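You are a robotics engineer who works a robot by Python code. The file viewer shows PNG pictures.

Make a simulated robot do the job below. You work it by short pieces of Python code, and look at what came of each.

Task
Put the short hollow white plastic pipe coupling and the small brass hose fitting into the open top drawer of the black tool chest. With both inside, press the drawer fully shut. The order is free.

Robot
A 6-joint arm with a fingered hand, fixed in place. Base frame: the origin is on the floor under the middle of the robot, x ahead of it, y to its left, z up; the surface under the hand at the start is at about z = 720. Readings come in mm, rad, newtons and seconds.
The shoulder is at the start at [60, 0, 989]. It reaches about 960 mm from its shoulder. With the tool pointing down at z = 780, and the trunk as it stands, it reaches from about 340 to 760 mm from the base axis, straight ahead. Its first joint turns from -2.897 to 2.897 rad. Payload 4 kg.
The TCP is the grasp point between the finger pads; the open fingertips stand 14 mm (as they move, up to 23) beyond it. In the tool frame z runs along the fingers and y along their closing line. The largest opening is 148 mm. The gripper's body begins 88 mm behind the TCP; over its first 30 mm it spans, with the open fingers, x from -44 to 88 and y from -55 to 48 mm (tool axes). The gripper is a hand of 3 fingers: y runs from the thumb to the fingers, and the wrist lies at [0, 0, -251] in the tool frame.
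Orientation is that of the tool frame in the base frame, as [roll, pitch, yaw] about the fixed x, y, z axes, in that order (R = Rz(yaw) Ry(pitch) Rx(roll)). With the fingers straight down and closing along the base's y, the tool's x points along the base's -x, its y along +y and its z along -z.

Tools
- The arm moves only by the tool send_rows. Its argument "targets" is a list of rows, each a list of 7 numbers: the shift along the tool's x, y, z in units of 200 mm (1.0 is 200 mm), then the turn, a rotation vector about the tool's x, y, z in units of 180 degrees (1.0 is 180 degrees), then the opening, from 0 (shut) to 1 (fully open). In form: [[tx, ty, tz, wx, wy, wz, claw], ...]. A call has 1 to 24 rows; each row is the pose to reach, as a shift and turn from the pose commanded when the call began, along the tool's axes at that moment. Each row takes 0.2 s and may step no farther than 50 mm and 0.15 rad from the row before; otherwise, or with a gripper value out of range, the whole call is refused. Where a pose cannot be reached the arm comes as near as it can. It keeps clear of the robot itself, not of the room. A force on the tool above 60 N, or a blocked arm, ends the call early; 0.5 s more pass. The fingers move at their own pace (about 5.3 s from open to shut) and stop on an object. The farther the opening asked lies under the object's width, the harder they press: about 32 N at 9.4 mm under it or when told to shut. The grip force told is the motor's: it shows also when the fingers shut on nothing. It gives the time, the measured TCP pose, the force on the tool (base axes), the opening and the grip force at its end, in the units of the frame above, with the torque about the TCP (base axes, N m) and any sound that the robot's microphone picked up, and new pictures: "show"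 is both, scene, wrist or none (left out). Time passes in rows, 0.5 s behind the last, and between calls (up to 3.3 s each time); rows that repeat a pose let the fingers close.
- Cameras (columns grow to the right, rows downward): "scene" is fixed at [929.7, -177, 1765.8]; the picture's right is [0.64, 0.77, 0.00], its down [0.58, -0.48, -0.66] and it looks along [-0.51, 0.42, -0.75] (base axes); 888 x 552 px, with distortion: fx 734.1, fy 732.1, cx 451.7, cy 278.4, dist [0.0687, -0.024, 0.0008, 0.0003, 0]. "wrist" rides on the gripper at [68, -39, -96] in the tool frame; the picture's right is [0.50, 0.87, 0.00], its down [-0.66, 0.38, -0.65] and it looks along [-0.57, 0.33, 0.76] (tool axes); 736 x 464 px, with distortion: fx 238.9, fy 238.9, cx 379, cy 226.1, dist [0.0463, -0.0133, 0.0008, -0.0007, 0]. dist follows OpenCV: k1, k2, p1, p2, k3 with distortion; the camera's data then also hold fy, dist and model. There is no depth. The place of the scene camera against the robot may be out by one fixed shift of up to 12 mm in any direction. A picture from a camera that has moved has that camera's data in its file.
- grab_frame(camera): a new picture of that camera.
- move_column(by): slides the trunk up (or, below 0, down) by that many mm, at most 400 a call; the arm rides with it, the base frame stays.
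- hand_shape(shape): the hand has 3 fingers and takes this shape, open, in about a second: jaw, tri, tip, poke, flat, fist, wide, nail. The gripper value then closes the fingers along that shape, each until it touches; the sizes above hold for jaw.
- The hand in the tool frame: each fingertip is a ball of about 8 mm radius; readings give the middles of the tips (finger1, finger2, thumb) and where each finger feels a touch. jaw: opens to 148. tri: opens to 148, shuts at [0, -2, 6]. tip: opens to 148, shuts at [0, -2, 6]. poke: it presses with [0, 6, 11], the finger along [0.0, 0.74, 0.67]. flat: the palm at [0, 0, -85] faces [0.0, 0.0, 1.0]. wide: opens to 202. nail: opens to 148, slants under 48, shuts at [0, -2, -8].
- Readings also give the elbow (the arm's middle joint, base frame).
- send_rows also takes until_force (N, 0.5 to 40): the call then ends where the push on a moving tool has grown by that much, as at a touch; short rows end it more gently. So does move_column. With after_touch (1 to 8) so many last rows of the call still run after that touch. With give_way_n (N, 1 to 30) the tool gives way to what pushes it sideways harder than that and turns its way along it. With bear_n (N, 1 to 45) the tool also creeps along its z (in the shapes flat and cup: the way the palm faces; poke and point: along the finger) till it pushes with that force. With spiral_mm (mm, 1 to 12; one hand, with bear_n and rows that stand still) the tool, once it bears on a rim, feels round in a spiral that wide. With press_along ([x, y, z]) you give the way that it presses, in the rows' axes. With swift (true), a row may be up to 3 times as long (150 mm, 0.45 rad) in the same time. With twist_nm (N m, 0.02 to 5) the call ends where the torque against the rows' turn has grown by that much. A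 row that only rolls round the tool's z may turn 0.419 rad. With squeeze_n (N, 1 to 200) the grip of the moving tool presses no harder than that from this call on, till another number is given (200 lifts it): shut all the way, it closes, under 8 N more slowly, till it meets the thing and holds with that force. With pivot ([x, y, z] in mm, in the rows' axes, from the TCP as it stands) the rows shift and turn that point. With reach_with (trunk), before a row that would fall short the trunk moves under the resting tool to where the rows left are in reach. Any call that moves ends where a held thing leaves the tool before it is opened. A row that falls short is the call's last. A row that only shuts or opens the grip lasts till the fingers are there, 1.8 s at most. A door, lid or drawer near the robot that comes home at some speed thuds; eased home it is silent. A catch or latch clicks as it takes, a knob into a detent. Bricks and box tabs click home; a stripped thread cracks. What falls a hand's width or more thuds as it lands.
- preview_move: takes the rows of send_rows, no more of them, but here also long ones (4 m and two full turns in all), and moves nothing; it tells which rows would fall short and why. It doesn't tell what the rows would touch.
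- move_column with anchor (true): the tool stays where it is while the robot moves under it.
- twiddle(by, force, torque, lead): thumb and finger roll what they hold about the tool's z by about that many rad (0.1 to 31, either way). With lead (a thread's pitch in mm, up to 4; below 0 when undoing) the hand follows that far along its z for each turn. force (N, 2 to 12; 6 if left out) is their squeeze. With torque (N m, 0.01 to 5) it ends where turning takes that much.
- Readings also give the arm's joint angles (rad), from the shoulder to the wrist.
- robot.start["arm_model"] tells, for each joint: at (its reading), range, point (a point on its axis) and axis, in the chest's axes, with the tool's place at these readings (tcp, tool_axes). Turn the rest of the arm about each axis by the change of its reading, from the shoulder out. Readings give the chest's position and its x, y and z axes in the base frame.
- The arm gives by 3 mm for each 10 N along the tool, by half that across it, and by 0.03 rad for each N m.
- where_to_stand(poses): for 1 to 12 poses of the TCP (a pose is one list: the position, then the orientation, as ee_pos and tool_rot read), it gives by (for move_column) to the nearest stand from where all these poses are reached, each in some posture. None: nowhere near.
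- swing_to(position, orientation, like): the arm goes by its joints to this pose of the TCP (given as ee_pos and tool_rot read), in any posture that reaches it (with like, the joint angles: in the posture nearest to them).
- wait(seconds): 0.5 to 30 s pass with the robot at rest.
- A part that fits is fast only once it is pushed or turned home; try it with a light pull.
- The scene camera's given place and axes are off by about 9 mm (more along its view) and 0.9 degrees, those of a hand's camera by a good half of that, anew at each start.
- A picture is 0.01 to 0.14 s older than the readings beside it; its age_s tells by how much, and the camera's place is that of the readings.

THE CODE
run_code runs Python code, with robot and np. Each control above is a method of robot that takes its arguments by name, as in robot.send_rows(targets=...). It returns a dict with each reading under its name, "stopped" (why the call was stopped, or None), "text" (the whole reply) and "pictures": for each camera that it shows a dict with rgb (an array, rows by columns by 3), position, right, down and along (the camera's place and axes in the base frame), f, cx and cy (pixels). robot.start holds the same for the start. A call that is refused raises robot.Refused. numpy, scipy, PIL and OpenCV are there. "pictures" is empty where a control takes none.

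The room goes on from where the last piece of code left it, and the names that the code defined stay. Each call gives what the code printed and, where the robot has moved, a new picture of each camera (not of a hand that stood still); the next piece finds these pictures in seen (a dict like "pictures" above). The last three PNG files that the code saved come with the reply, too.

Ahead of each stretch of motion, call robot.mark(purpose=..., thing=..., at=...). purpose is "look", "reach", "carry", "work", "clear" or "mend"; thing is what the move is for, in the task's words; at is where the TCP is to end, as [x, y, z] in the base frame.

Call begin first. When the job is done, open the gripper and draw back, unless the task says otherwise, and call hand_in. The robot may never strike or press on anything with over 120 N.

Request:
begin()

```text
The code runs in /workdir/runs/start0.
clock: 0.0
ee_pos: [420.4, 339.6, 1152.7]
tool_rot: [3.141, 0.0, 3.141]
force: [0.7, -0.2, -0.2]
torque: [-0.02, -0.02, -0.02]
finger_gap: 147.7
grip_force: 0.0
shape: jaw
fingertips: [[70.8, 40.8, 6.3], [-71.0, 40.5, 6.4], [-0.2, -81.5, 5.7]]
joint angles: [-0.754, 0.4, 0.0, 1.073, -0.689, 2.053, -1.506]
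elbow: [196.6, 127.9, 1335.7]
trunk travel left (down, up): [-420.0, 170.0]
chest position: [-0.1, 0.9, 988.5]
chest axes: [[1.0, 0.0004, -0.0002], [-0.0004, 1.0, -0.0011], [0.0002, 0.0011, 1.0]]
at 0 s; pictures: scene, wrist
```

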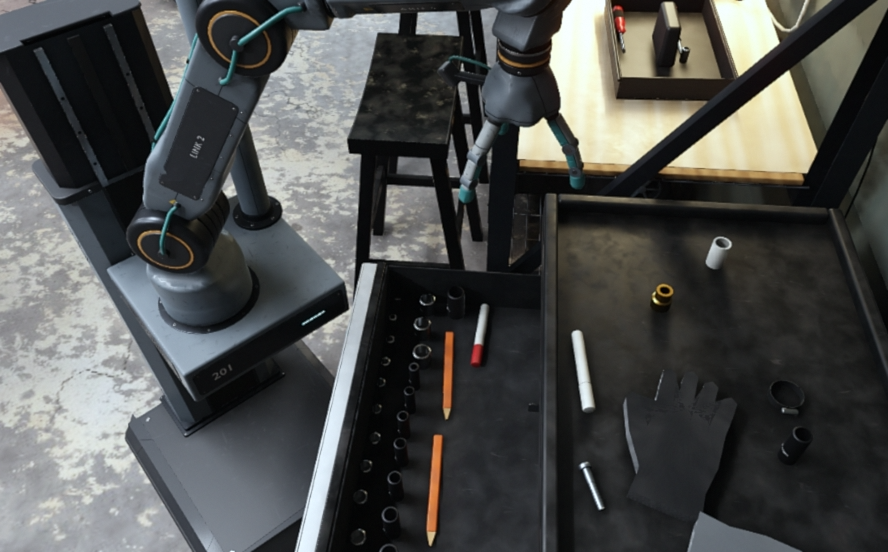

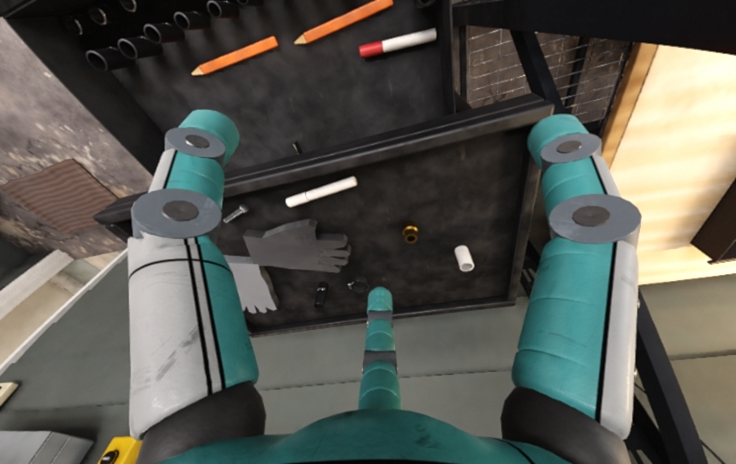

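```python
import numpy as np, cv2
from PIL import Image
s=robot.start
for k,v in s.items():
    if k!='pictures': print(k, v)
for c,p in s['pictures'].items():
    print(c,{k:(v if k!='rgb' else v.shape) for k,v in p.items()})
def crop(p,x0,y0,x1,y1,sc,name,gamma=1.0):
    im=p['rgb'][y0:y1,x0:x1]
    im=cv2.resize(im,None,fx=sc,fy=sc,interpolation=cv2.INTER_CUBIC)
    if gamma!=1: im=(255*(im/255.)**gamma).astype(np.uint8)
    Image.fromarray(im).save(name)
S0=s['pictures']['scene'];W0=s['pictures']['wrist']
crop(S0,0,0,888,552,2,'a.png',0.6)
crop(W0,0,0,736,464,2,'b.png',0.6)
crop(S0,620,210,780,330,8,'c.png',0.7)
```

```text
stopped None
text clock: 0.0
ee_pos: [420.4, 339.6, 1152.7]
tool_rot: [3.141, 0.0, 3.141]
force: [0.7, -0.2, -0.2]
torque: [-0.02, -0.02, -0.02]
finger_gap: 147.7
grip_force: 0.0
shape: jaw
fingertips: [[70.8, 40.8, 6.3], [-71.0, 40.5, 6.4], [-0.2, -81.5, 5.7]]
joint angles: [-0.754, 0.4, 0.0, 1.073, -0.689, 2.053, -1.506]
elbow: [196.6, 127.9, 1335.7]
trunk travel left (down, up): [-420.0, 170.0]
chest position: [-0.1, 0.9, 988.5]
chest axes: [[1.0, 0.0004, -0.0002], [-0.0004, 1.0, -0.0011], [0.0002, 0.0011, 1.0]]
clock 0.0
ee_pos [420.4, 339.6, 1152.7]
tool_rot [3.141, 0.0, 3.141]
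force [0.7, -0.2, -0.2]
torque [-0.02, -0.02, -0.02]
finger_gap 147.7
grip_force 0.0
shape jaw
fingertips [[70.8, 40.8, 6.3], [-71.0, 40.5, 6.4], [-0.2, -81.5, 5.7]]
joint angles [-0.754, 0.4, 0.0, 1.073, -0.689, 2.053, -1.506]
elbow [196.6, 127.9, 1335.7]
trunk travel left (down, up) [-420.0, 170.0]
chest position [-0.1, 0.9, 988.5]
chest axes [[1.0, 0.0004, -0.0002], [-0.0004, 1.0, -0.0011], [0.0002, 0.0011, 1.0]]
arm_model {'at': [-0.75398, 0.39985, 0.0, 1.07303, -0.68958, 2.05251, -1.50639], 'range': [[-2.86234, 2.86234], [-1.46608, 2.05949], [0.0, 0.0], [0.03491, 2.56563], [-2.86234, 2.86234], [-2.86234, 2.86234], [-3.00197, 3.00197]], 'point': [[59.8, -0.9, -165.5], [59.8, -1.0, 0.5], [93.2, 30.2, 108.9], [196.3, 126.8, 347.2], [266.0, 192.2, 394.5], [419.8, 336.7, 415.4], [419.8, 336.8, 345.4]], 'axis': [[0.0002, 0.0011, -1.0], [-0.6846, 0.7289, 0.0006], [0.0, 0.0, 0.0], [-0.6846, 0.7289, 0.0006], [0.7254, 0.6812, 0.0986], [-0.0551, 0.8651, -0.4985], [0.0001, 0.002, -1.0]], 'slides': [False, False, False, False, False, False, False], 'tcp': [419.8, 337.2, 164.8], 'tool_axes': [[-1.0, 0.0006, -0.0001], [0.0006, 1.0, 0.0019], [0.0001, 0.002, -1.0]]}
scene {'position': array([ 929.7, -177. , 1765.8]), 'right': array([0.6392, 0.7691, 0.    ]), 'down': array([ 0.5762, -0.4789, -0.6624]), 'along': array([-0.5094,  0.4234, -0.7492]), 'f': 734.1, 'cx': 451.7, 'cy': 278.4, 'fy': 732.1, 'dist': array([ 0.0687, -0.024 ,  0.0008,  0.0003,  0.    ]), 'model': 'radial', 'age_s': 0.042, 'rgb': (552, 888, 3)}
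wrist {'position': array([ 351.6,  300.2, 1247.9]), 'right': array([-4.999e-01,  8.660e-01,  2.000e-04]), 'down': array([0.6556, 0.3783, 0.6535]), 'along': array([ 0.5659,  0.3269, -0.757 ]), 'f': 238.9, 'cx': 379.0, 'cy': 226.1, 'fy': 238.9, 'dist': array([ 0.0463, -0.0133,  0.0008, -0.0007,  0.    ]), 'model': 'radial', 'age_s': 0.041, 'rgb': (464, 736, 3)}
at 0 s; pictures: a.png, b.png, c.png
```

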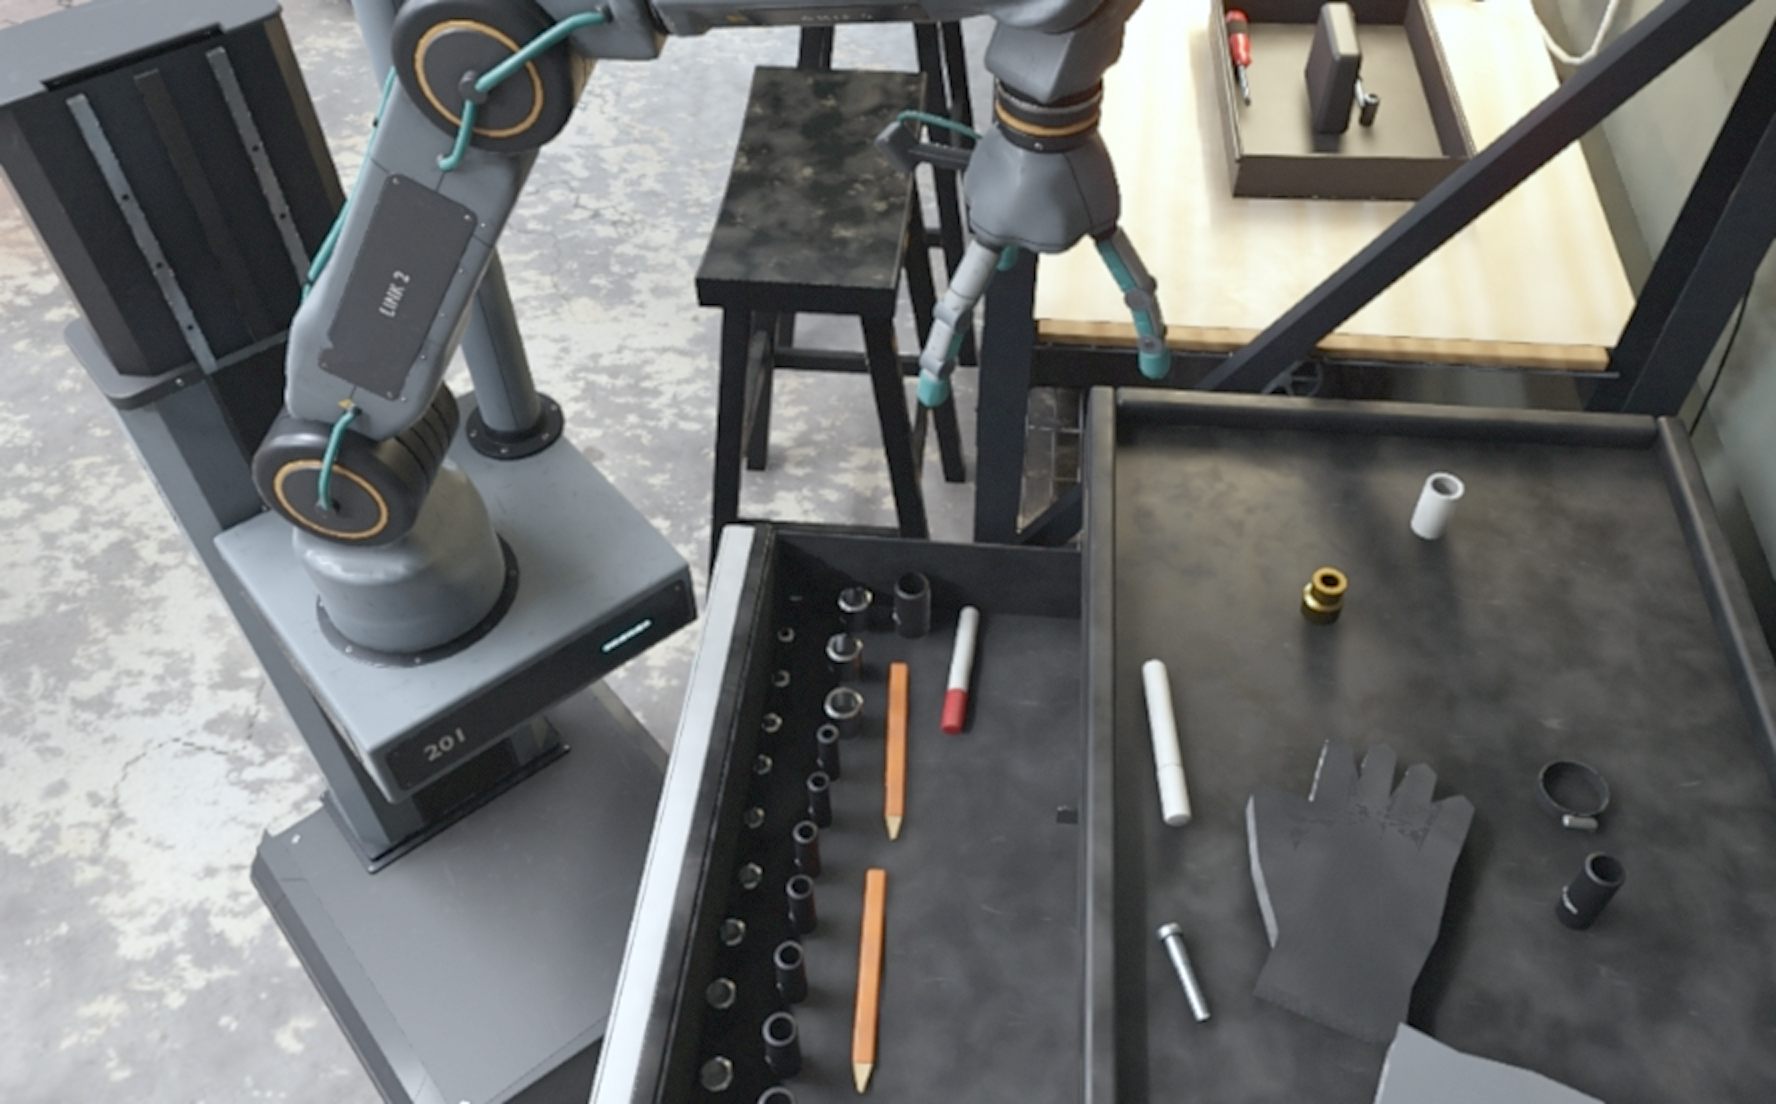

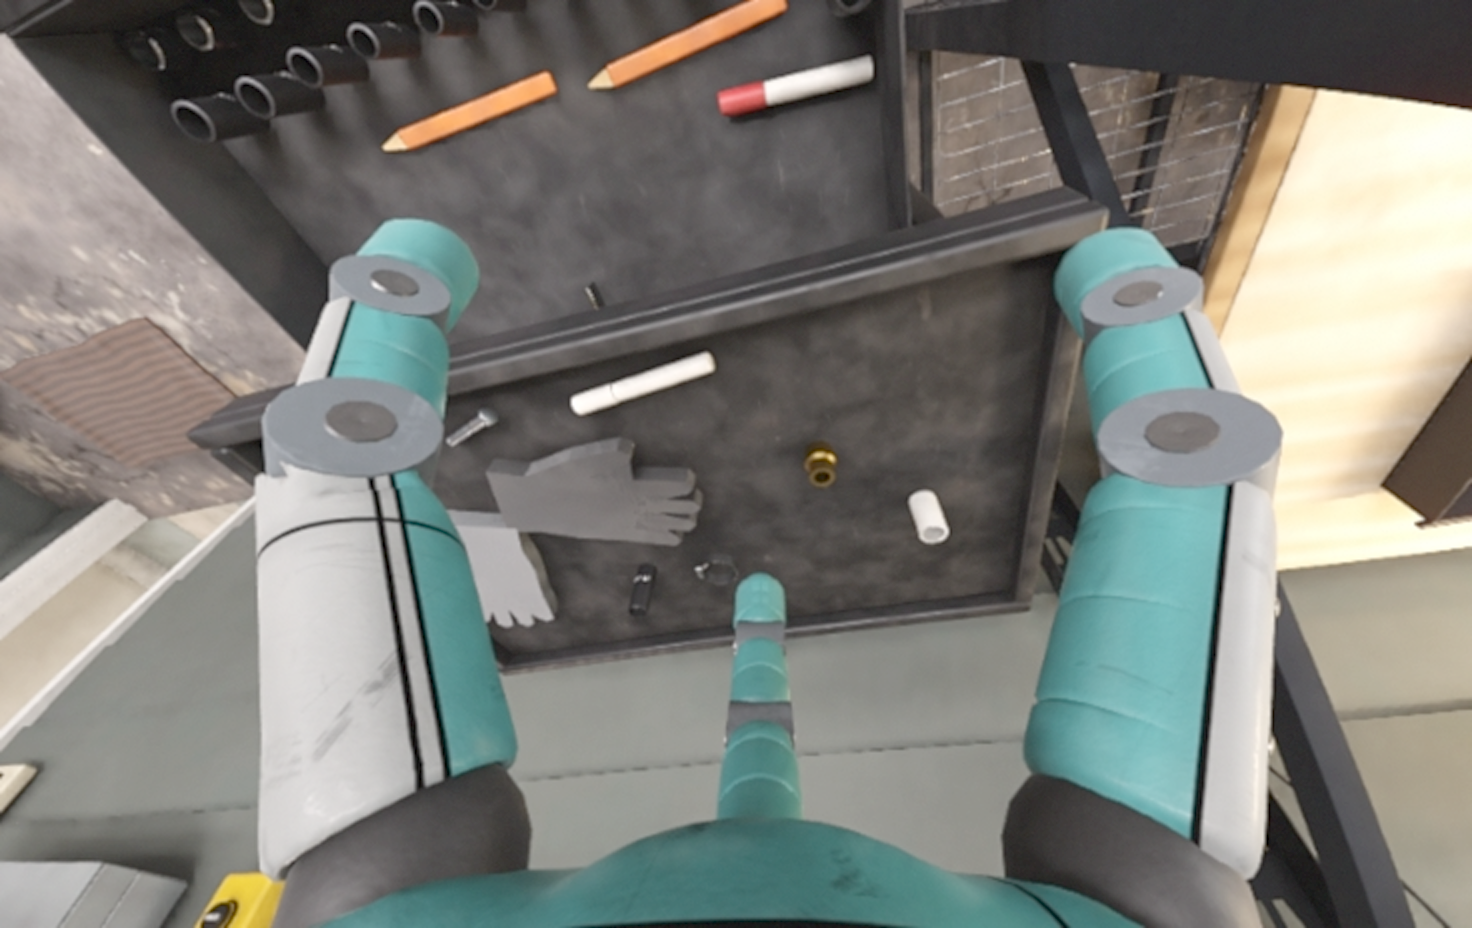

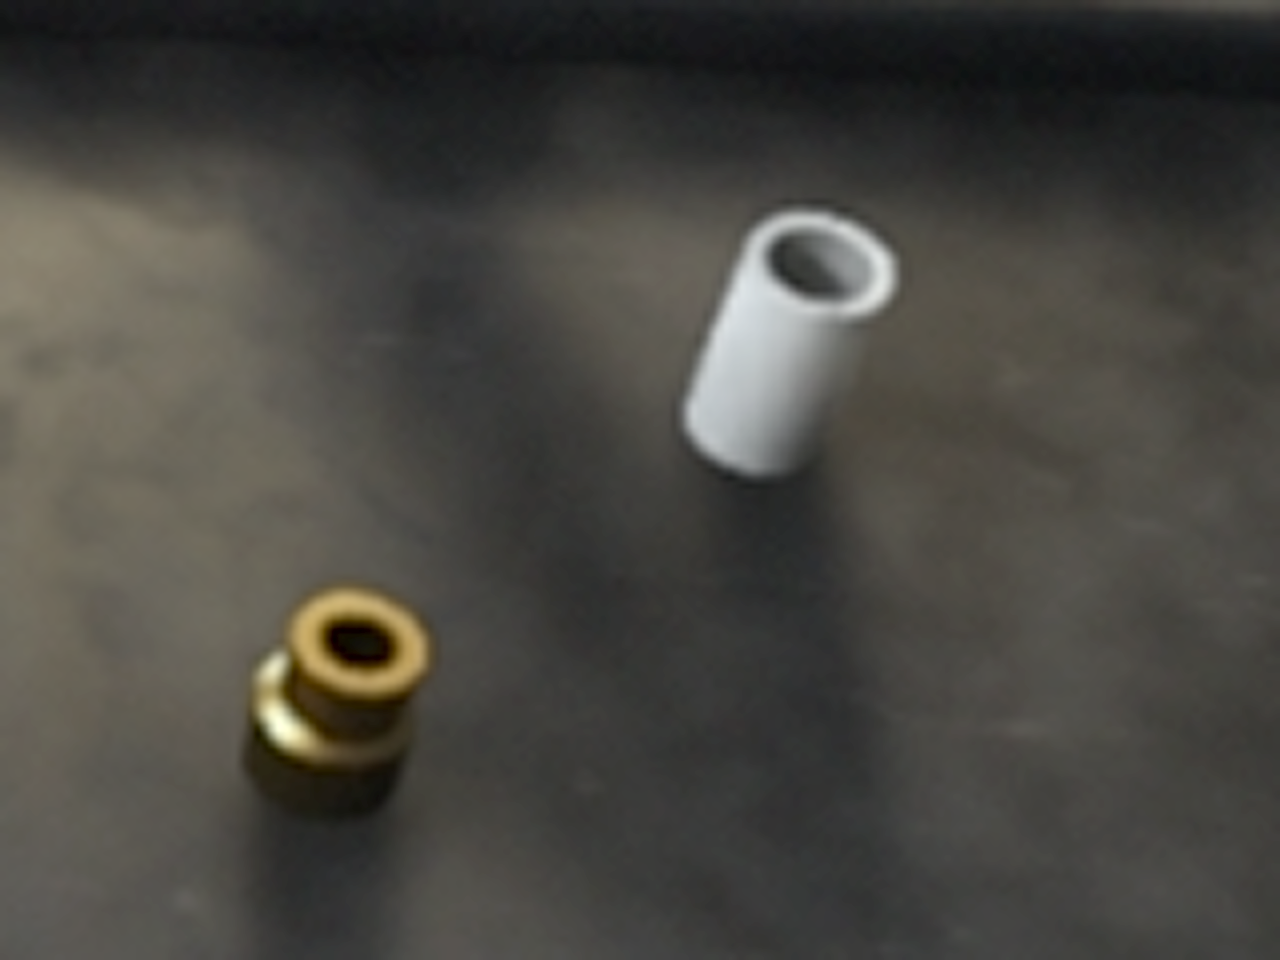

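```python
from scipy.spatial.transform import Rotation as Rot
def K(p): return np.array([[p['f'],0,p['cx']],[0,p.get('fy',p['f']),p['cy']],[0,0,1.]])
def Rc(p): return np.array([p['right'],p['down'],p['along']]).T
def ray(p,uv):
    n=cv2.undistortPoints(np.array([[uv]],float),K(p),np.array(p['dist']))[0,0]
    d=Rc(p)@np.array([n[0],n[1],1]); return np.array(p['position'],float),d/np.linalg.norm(d)
def proj(p,X):
    X=np.atleast_2d(np.array(X,float)); c=(X-p['position'])@Rc(p)
    return cv2.projectPoints(c,np.zeros(3),np.zeros(3),K(p),np.array(p['dist']))[0][:,0]
def onz(p,uv,z):
    o,d=ray(p,uv); return o+d*(z-o[2])/d[2]
def tri(obs):
    A=np.zeros((3,3));b=np.zeros(3);rs=[ray(p,uv) for p,uv in obs]
    for o,d in rs:
        M=np.eye(3)-np.outer(d,d);A+=M;b+=M@o
    X=np.linalg.solve(A,b)
    return X,[np.linalg.norm(np.cross(X-o,d)) for o,d in rs]
np.set_printoptions(precision=1,suppress=True)
h=lambda a:(a[0]/2-.25,a[1]/2-.25)
F={'coup':((1444.5,486),(934,533)),'brass':((1329,580),(822,476)),'p1':((893,838),(588,86)),'p2':((861,1091),(383,149)),
'red':((951,728),(720,103)),'mw':((969,609),(872,68)),'w1':((1153,662),(713,362)),'w2':((1178,820),(573,406)),'bh':((1170,932),(487,417)),'be':((1203,1018),(449,442)),
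'p2e':((877,871),(552,82)),'corner':((1102,390),(1090,203)),'corner2':((1672,420),(1025,605)),'sock':((1604,868),(637,610)),'clamp':((1579,822),(701,571))}
for k,(a,b) in F.items():
    X,r=tri([(S0,h(a)),(W0,h(b))]);print(k,X,np.array(r))
crop(S0,280,240,580,552,4,'a.png',0.5)
crop(W0,380,200,500,290,10,'b.png',0.7)
```

```text
coup [585.3 641.6 946.4] [8.7 8.7]
brass [584.9 508.1 936.4] [8.7 8.7]
p1 [455.2 199.8 744.2] [4.9 4.9]
p2 [593.3  56.2 738.2] [5.6 5.6]
red [409.3 299.4 752.8] [5.6 5.6]
mw [328.7 391.9 761.6] [4.3 4.3]
w1 [542.2 372.4 912. ] [6.8 6.8]
w2 [643.2 289.  910.3] [8.1 8.1]
bh [694.6 227.4 907.2] [7.7 7.7]
be [745.2 202.5 904.1] [8. 8.]
p2e [468.3 172.9 741. ] [4.8 4.8]
corner [323.1 528.1 928.1] [14.4 14.4]
corner2 [648.7 861.4 924.2] [11.1 11.1]
sock [847.1 434.4 957.1] [9.7 9.7]
clamp [812.5 492.2 905.7] [9.3 9.3]
at 0 s; pictures: a.png, b.png
```

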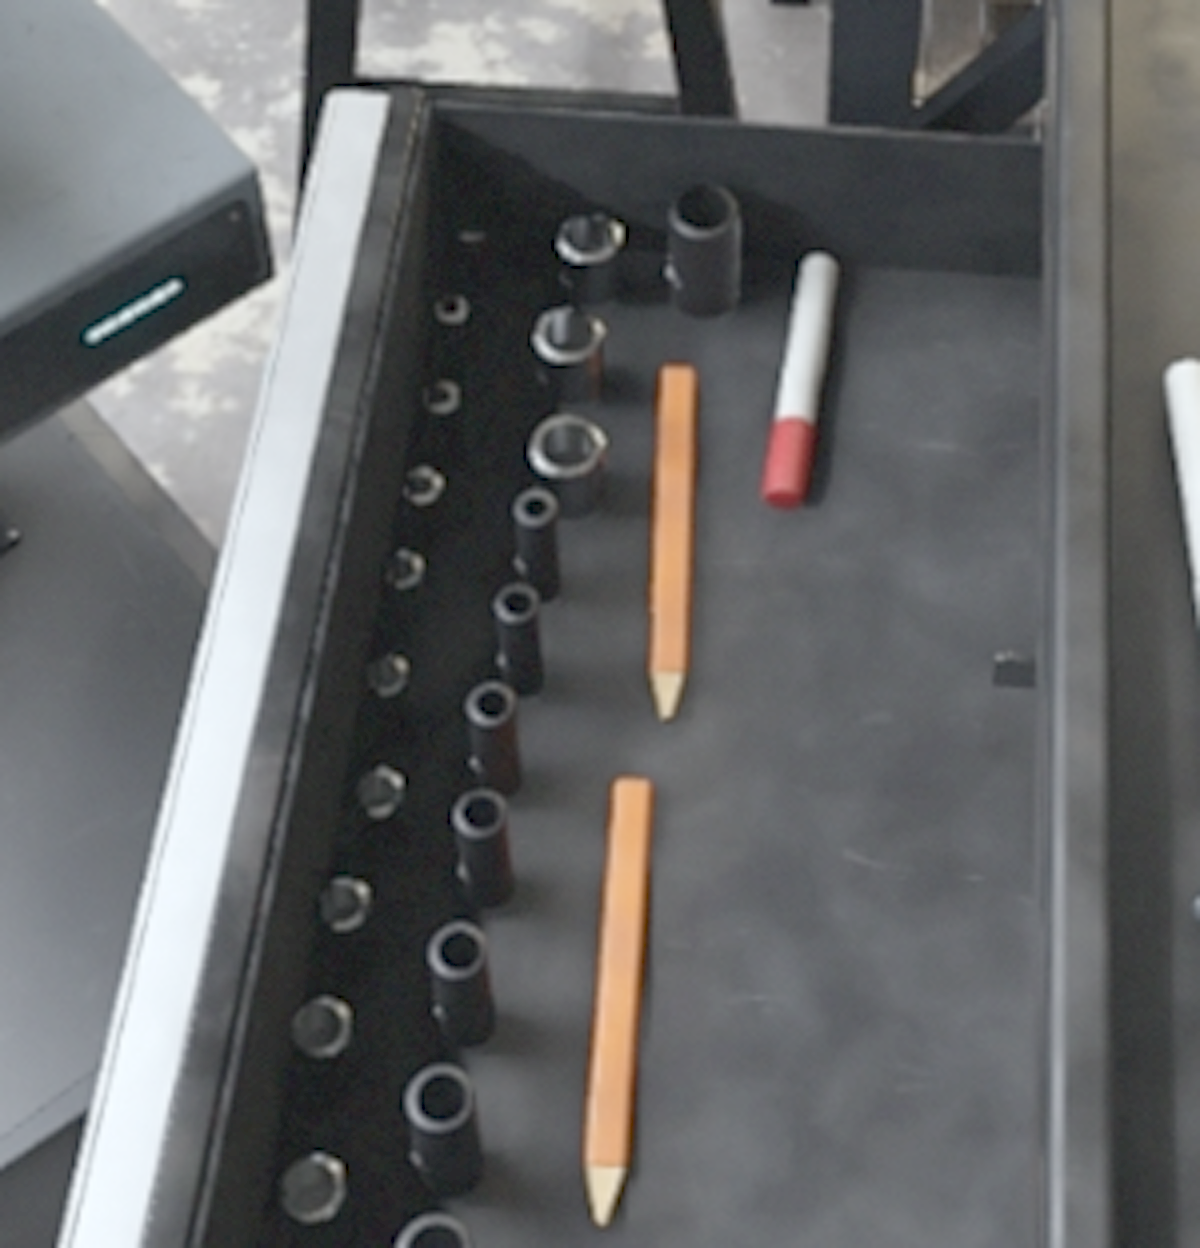

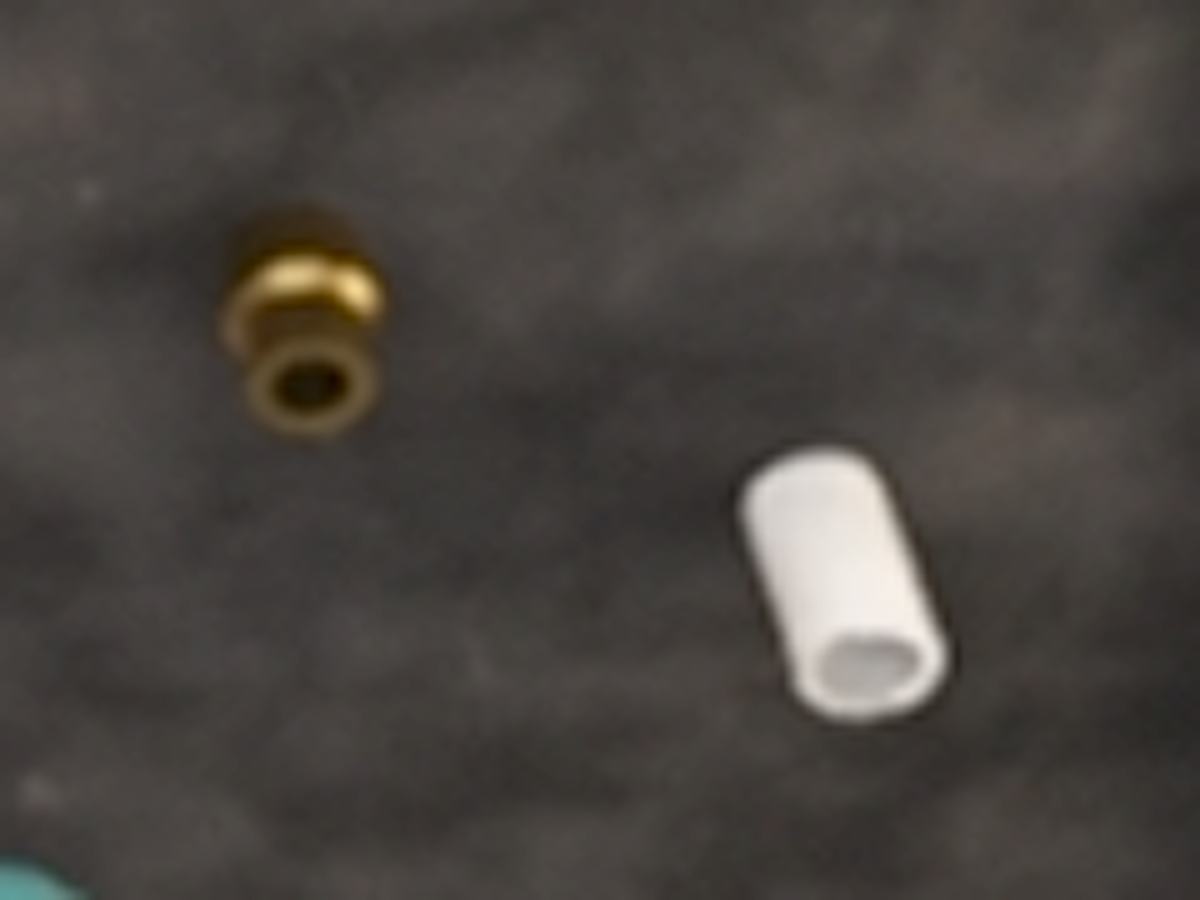

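```python
def Rt(r): return Rot.from_euler('xyz',r['tool_rot']).as_matrix()
def tips(r): return np.array(r['ee_pos'])+np.array(r['fingertips'])@Rt(r).T
T=tips(s);print(T);print(proj(S0,T));print(proj(W0,T))
def show(p,box,sc,name,pts=(),gamma=0.7,lines=()):
    x0,y0,x1,y1=box
    im=cv2.resize(p['rgb'][y0:y1,x0:x1],None,fx=sc,fy=sc,interpolation=cv2.INTER_CUBIC)
    im=np.ascontiguousarray((255*(im/255.)**gamma).astype(np.uint8))
    f=lambda q:(int(round((q[0]-x0+.5)*sc-.5)),int(round((q[1]-y0+.5)*sc-.5)))
    for q in pts: cv2.drawMarker(im,f(q),(255,0,0),cv2.MARKER_CROSS,12,1)
    for L in lines:
        for a,b in zip(L[:-1],L[1:]): cv2.line(im,f(a),f(b),(255,255,0),1)
    Image.fromarray(im).save(name)
am=s['arm_model'];CP=np.array(s['chest position']);CA=np.array(s['chest axes'])
pts=CP+np.array(am['point'])@CA
show(S0,(420,0,620,220),6,'a.png',list(proj(S0,T))+list(proj(S0,pts)))
show(W0,(0,0,736,464),2,'b.png',proj(W0,T))
show(S0,(80,0,380,420),3,'c.png',proj(S0,pts))
```

```text
[[ 349.6  380.4 1146.4]
 [ 491.4  380.1 1146.3]
 [ 420.6  258.1 1147. ]]
[[494.5 137.7]
 [569.9 191.8]
 [459.1 204.3]]
[[547.6 137. ]
 [378.  299.3]
 [208.2 137.9]]
at 0 s; pictures: a.png, b.png, c.png
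```

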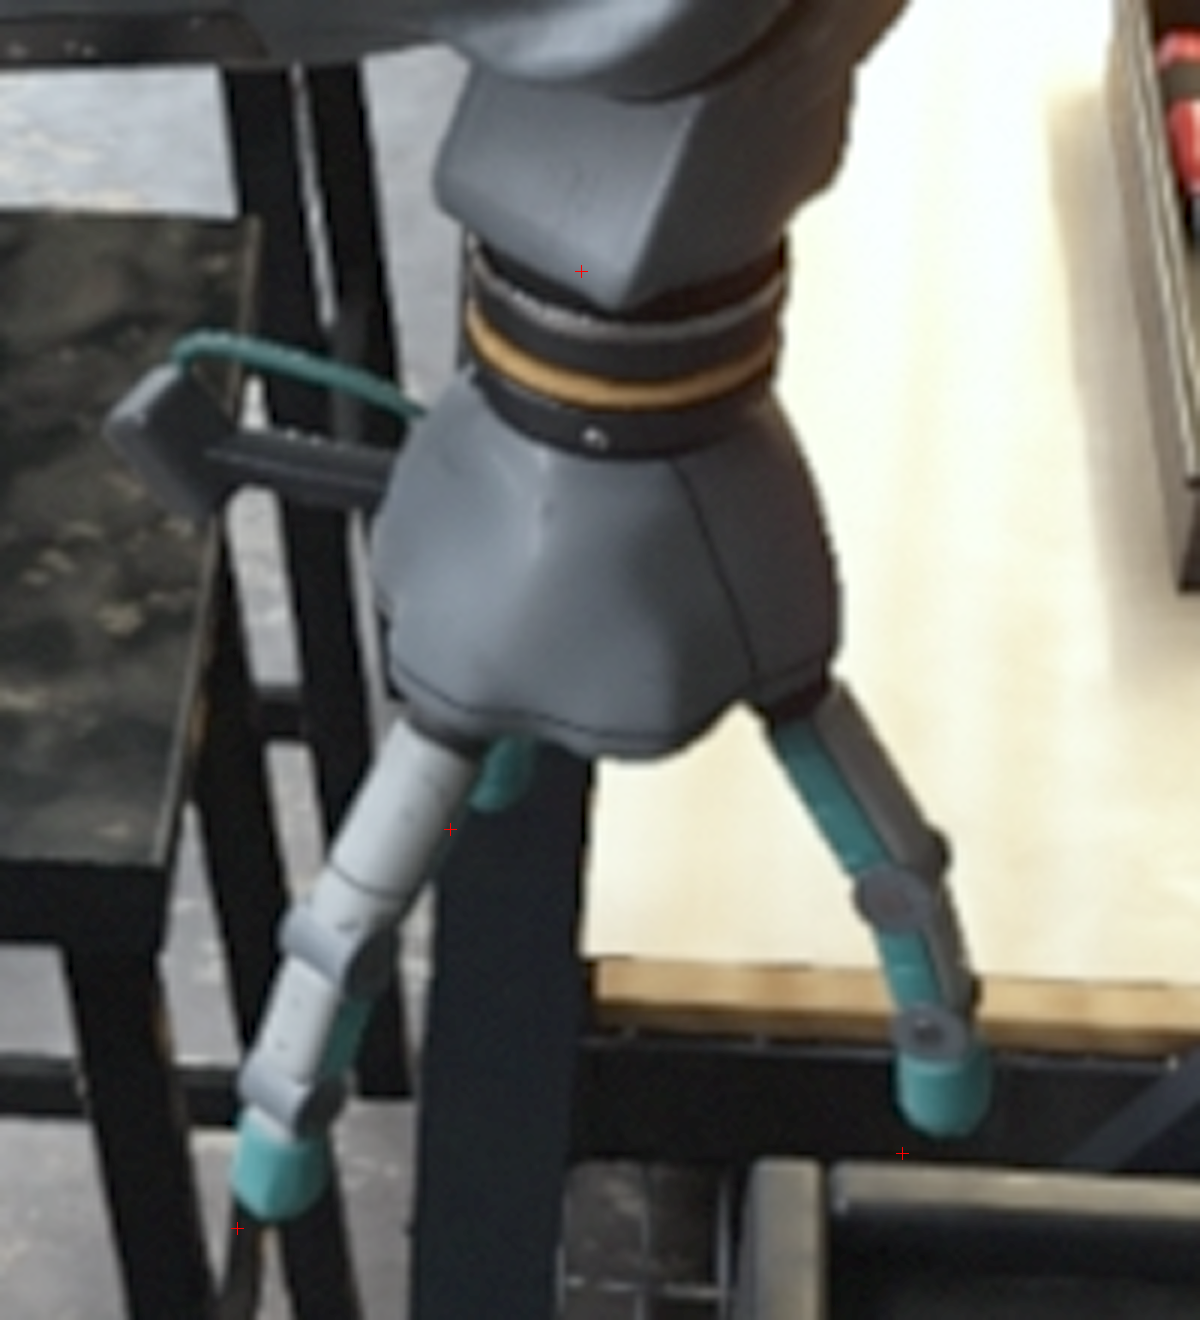

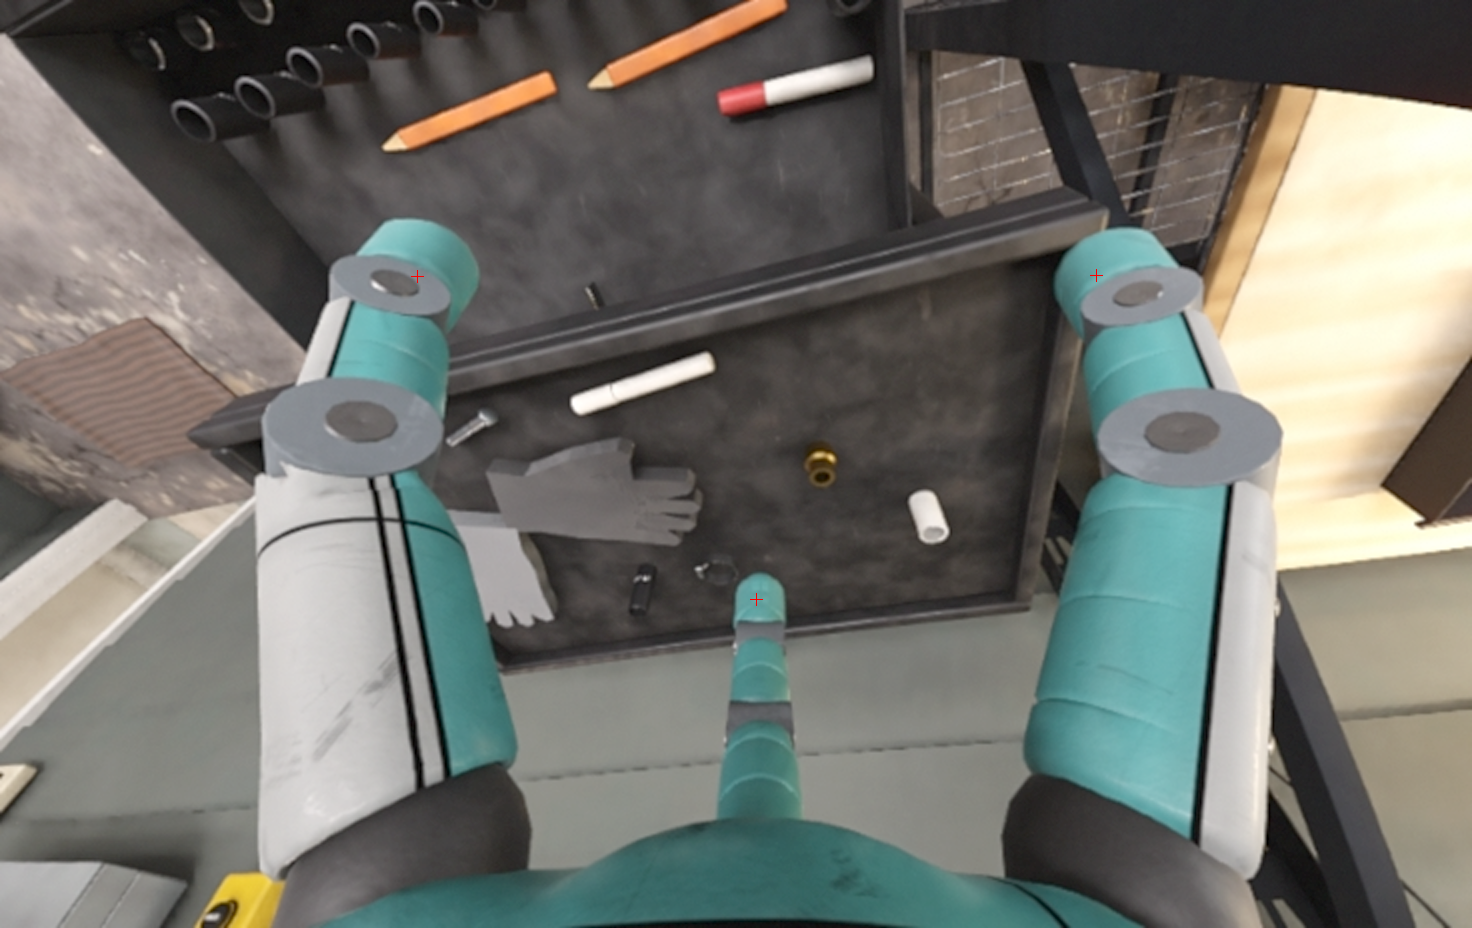

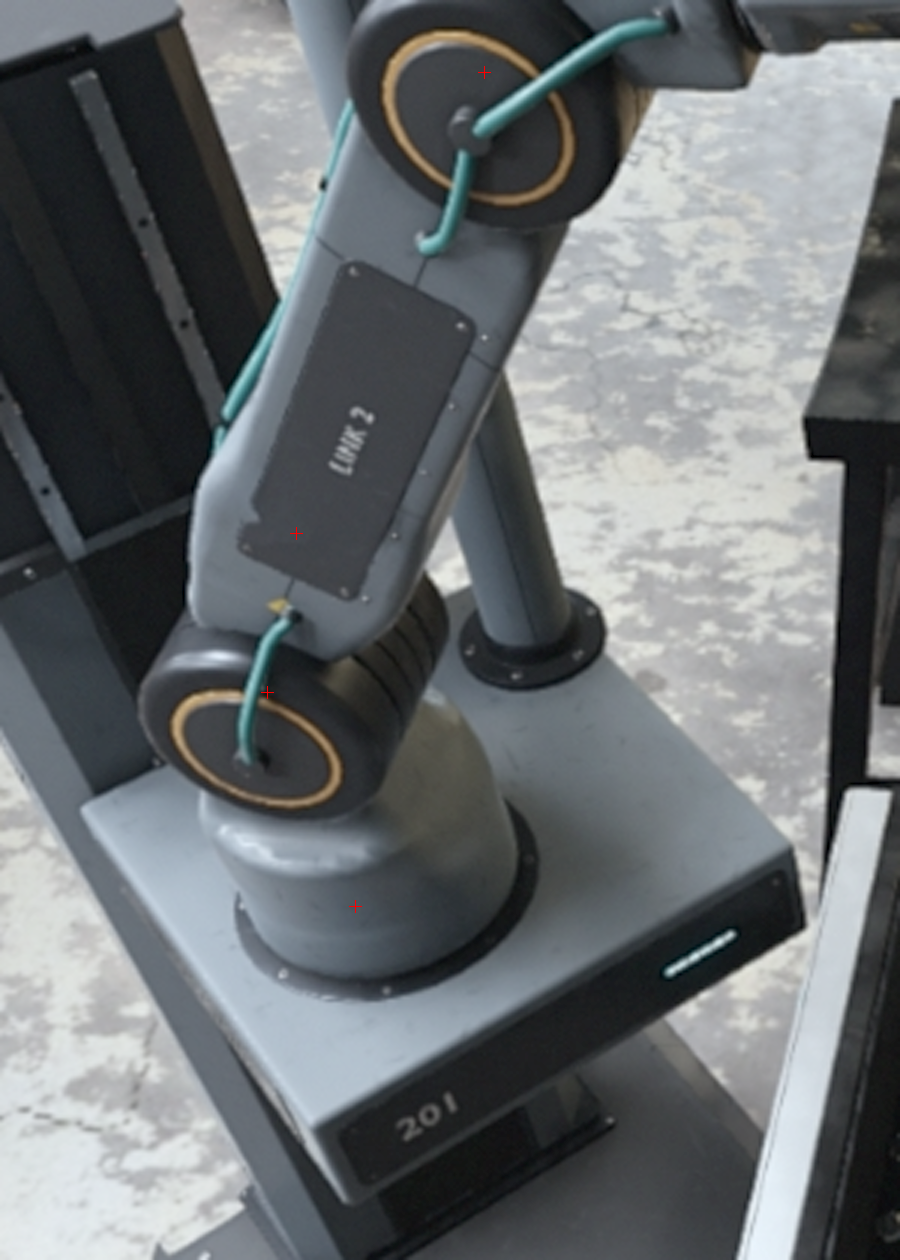

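```python
from scipy.optimize import least_squares
def corr(p,c):
    q=dict(p);R=Rc(p);U,_,Vt=np.linalg.svd(R);R=U@Vt
    R2=R@Rot.from_rotvec(c[3:]).as_matrix()
    q['position']=np.array(p['position'])+R@c[:3];q['right'],q['down'],q['along']=R2.T;return q
PICS={'S0':('s',S0),'W0':('w',W0)}
OBS={k:[('S0',h(a)),('W0',h(b))] for k,(a,b) in F.items() if not k.startswith('corner')}
OBS['coup']=[('S0',(722.0,242.6)),('W0',(466.4,265.9))]
OBS['brass']=[('S0',(664.3,289.7)),('W0',(410.5,237.9))]
SIG={'coup':.4,'brass':.4,'p1':.6,'p2':.6,'p2e':.6}
KNOWN=[('S0',(502.3,128.3),T[0],1.),('S0',(577.0,181.7),T[1],.8),('S0',(466.0,195.8),T[2],.8),('S0',(208.5,292.8),pts[0],2.5),
('W0',(380,299),T[1],1.5),('W0',(555,141),T[0],3),('W0',(211,137),T[2],3)]
SAMEZ=[('p1','p2',1.),('red','mw',2),('w1','w2',2),('p2','p2e',2)]
def BA(verbose=True):
    names=list(OBS);X0=[tri([(PICS[n][1],uv) for n,uv in OBS[k]])[0] for k in names]
    def res(x):
        C={'s':x[:6],'w':x[6:12]};P={n:corr(p,C[t]) for n,(t,p) in PICS.items()}
        X=dict(zip(names,x[12:].reshape(-1,3)))
        r=list(x[:3]/np.array([7,7,10]))+list(x[3:6]/0.010)+list(x[6:9]/np.array([2.5,2.5,4]))+list(x[9:12]/0.006)
        for k in names:
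            for n,uv in OBS[k]: r+=list((proj(P[n],X[k])[0]-uv)/SIG.get(k,1.2))
        for n,uv,Y,sg in KNOWN: r+=list((proj(P[n],Y)[0]-uv)/sg)
        for a,b,sg in SAMEZ: r.append((X[a][2]-X[b][2])/sg)
        return np.array(r)
    o=least_squares(res,np.r_[np.zeros(12),np.ravel(X0)],x_scale='jac')
    X=dict(zip(names,o.x[12:].reshape(-1,3)));sd=np.sqrt(np.diag(np.linalg.inv(o.jac.T@o.jac)))
    if verbose:
        print('cost',o.cost,'scene',o.x[:3],np.degrees(o.x[3:6]).round(2).tolist(),'wrist',o.x[6:9],np.degrees(o.x[9:12]).round(2).tolist())
        for i,k in enumerate(names): print(k,X[k],sd[12+3*i:15+3*i])
    return o.x[:6],o.x[6:12],X
cS,cW,X=BA()
S=corr(S0,cS);W=corr(W0,cW)
for k in('corner','corner2'): print(k,tri([(S,h(F[k][0])),(W,h(F[k][1]))]))
for z in (925,):
  print('rim',[onz(S,uv,z) for uv in [(551,196),(550,400),(550,550)]])
for z in (800,830,860):
  print(z,'handle outer',[onz(S,uv,z) for uv in [(362,263),(330,400),(295,551)]])
  print(z,'front inner',[onz(S,uv,z) for uv in [(387,266),(331,551)]])
  print(z,'side',[onz(S,uv,z) for uv in [(389,266),(539,275)]], [onz(W,uv,z) for uv in [(447,3),(452,112)]])
show(W0,(380,0,620,160),6,'a.png',gamma=.45)
show(W0,(0,0,280,260),5,'b.png',gamma=.45)
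show(S0,(340,180,600,340),6,'c.png',gamma=.45)
```

```text
cost 8.343524168992385 scene [-4.   0.6 -0. ] [-0.67, -0.34, 0.31] wrist [-1.9  0.2 -0.4] [0.13, 0.15, -0.38]
coup [585.  635.3 937.5] [1.9 2.9 2.8]
brass [586.1 502.5 927.5] [1.6 2.  2.5]
p1 [456.3 189.7 727.3] [1.9 1.9 4.2]
p2 [597.2  44.3 727.2] [2.2 2.3 4.2]
red [408.7 291.6 733.6] [2.2 2.3 5.5]
mw [324.  389.1 733.9] [2.5 2.9 5.6]
w1 [544.1 366.2 901.2] [1.9 2.1 3.1]
w2 [646.6 281.9 901.4] [2.1 2.  3. ]
bh [698.5 219.6 899.7] [2.2 2.1 3.4]
be [749.4 194.8 897.2] [2.4 2.2 3.6]
p2e [470.  162.2 726.1] [1.9 1.9 4.2]
sock [849.2 430.  949.9] [2.9 3.  3.7]
clamp [814.6 487.4 897. ] [3.  3.4 4.3]
corner (array([318.4, 529.1, 908.4]), [np.float64(6.636948521327478), np.float64(6.636948521327535)])
corner2 (array([647.4, 854.7, 914.7]), [np.float64(0.9826212046407052), np.float64(0.9826212046407912)])
rim [array([331.9, 521.6, 925. ]), array([611.8, 241.7, 925. ]), array([751.2, 102.6, 925. ])]
800 handle outer [array([151.4, 248.3, 800. ]), array([350.4,  49.3, 800. ]), array([ 512. , -111.1,  800. ])]
800 front inner [array([185.7, 277.9, 800. ]), array([542.4, -75.3, 800. ])]
800 side [array([187.9, 280.6, 800. ]), array([373.5, 467.8, 800. ])] [array([295.8, 370.8, 800. ]), array([395.1, 469.7, 800. ])]
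830 handle outer [array([175.5, 235. , 830. ]), array([368.3,  42.1, 830. ]), array([ 524.9, -113.2,  830. ])]
830 front inner [array([208.7, 263.7, 830. ]), array([554.4, -78.6, 830. ])]
830 side [array([210.9, 266.3, 830. ]), array([390.7, 447.7, 830. ])] [array([299.6, 366. , 830. ]), array([392.3, 458.2, 830. ])]
860 handle outer [array([199.6, 221.7, 860. ]), array([386.3,  35. , 860. ]), array([ 537.8, -115.4,  860. ])]
860 front inner [array([231.8, 249.4, 860. ]), array([566.3, -81.8, 860. ])]
860 side [array([233.9, 252. , 860. ]), array([407.9, 427.5, 860. ])] [array([303.4, 361.2, 860. ]), array([389.4, 446.8, 860. ])]
at 0 s; pictures: a.png, b.png, c.png
```

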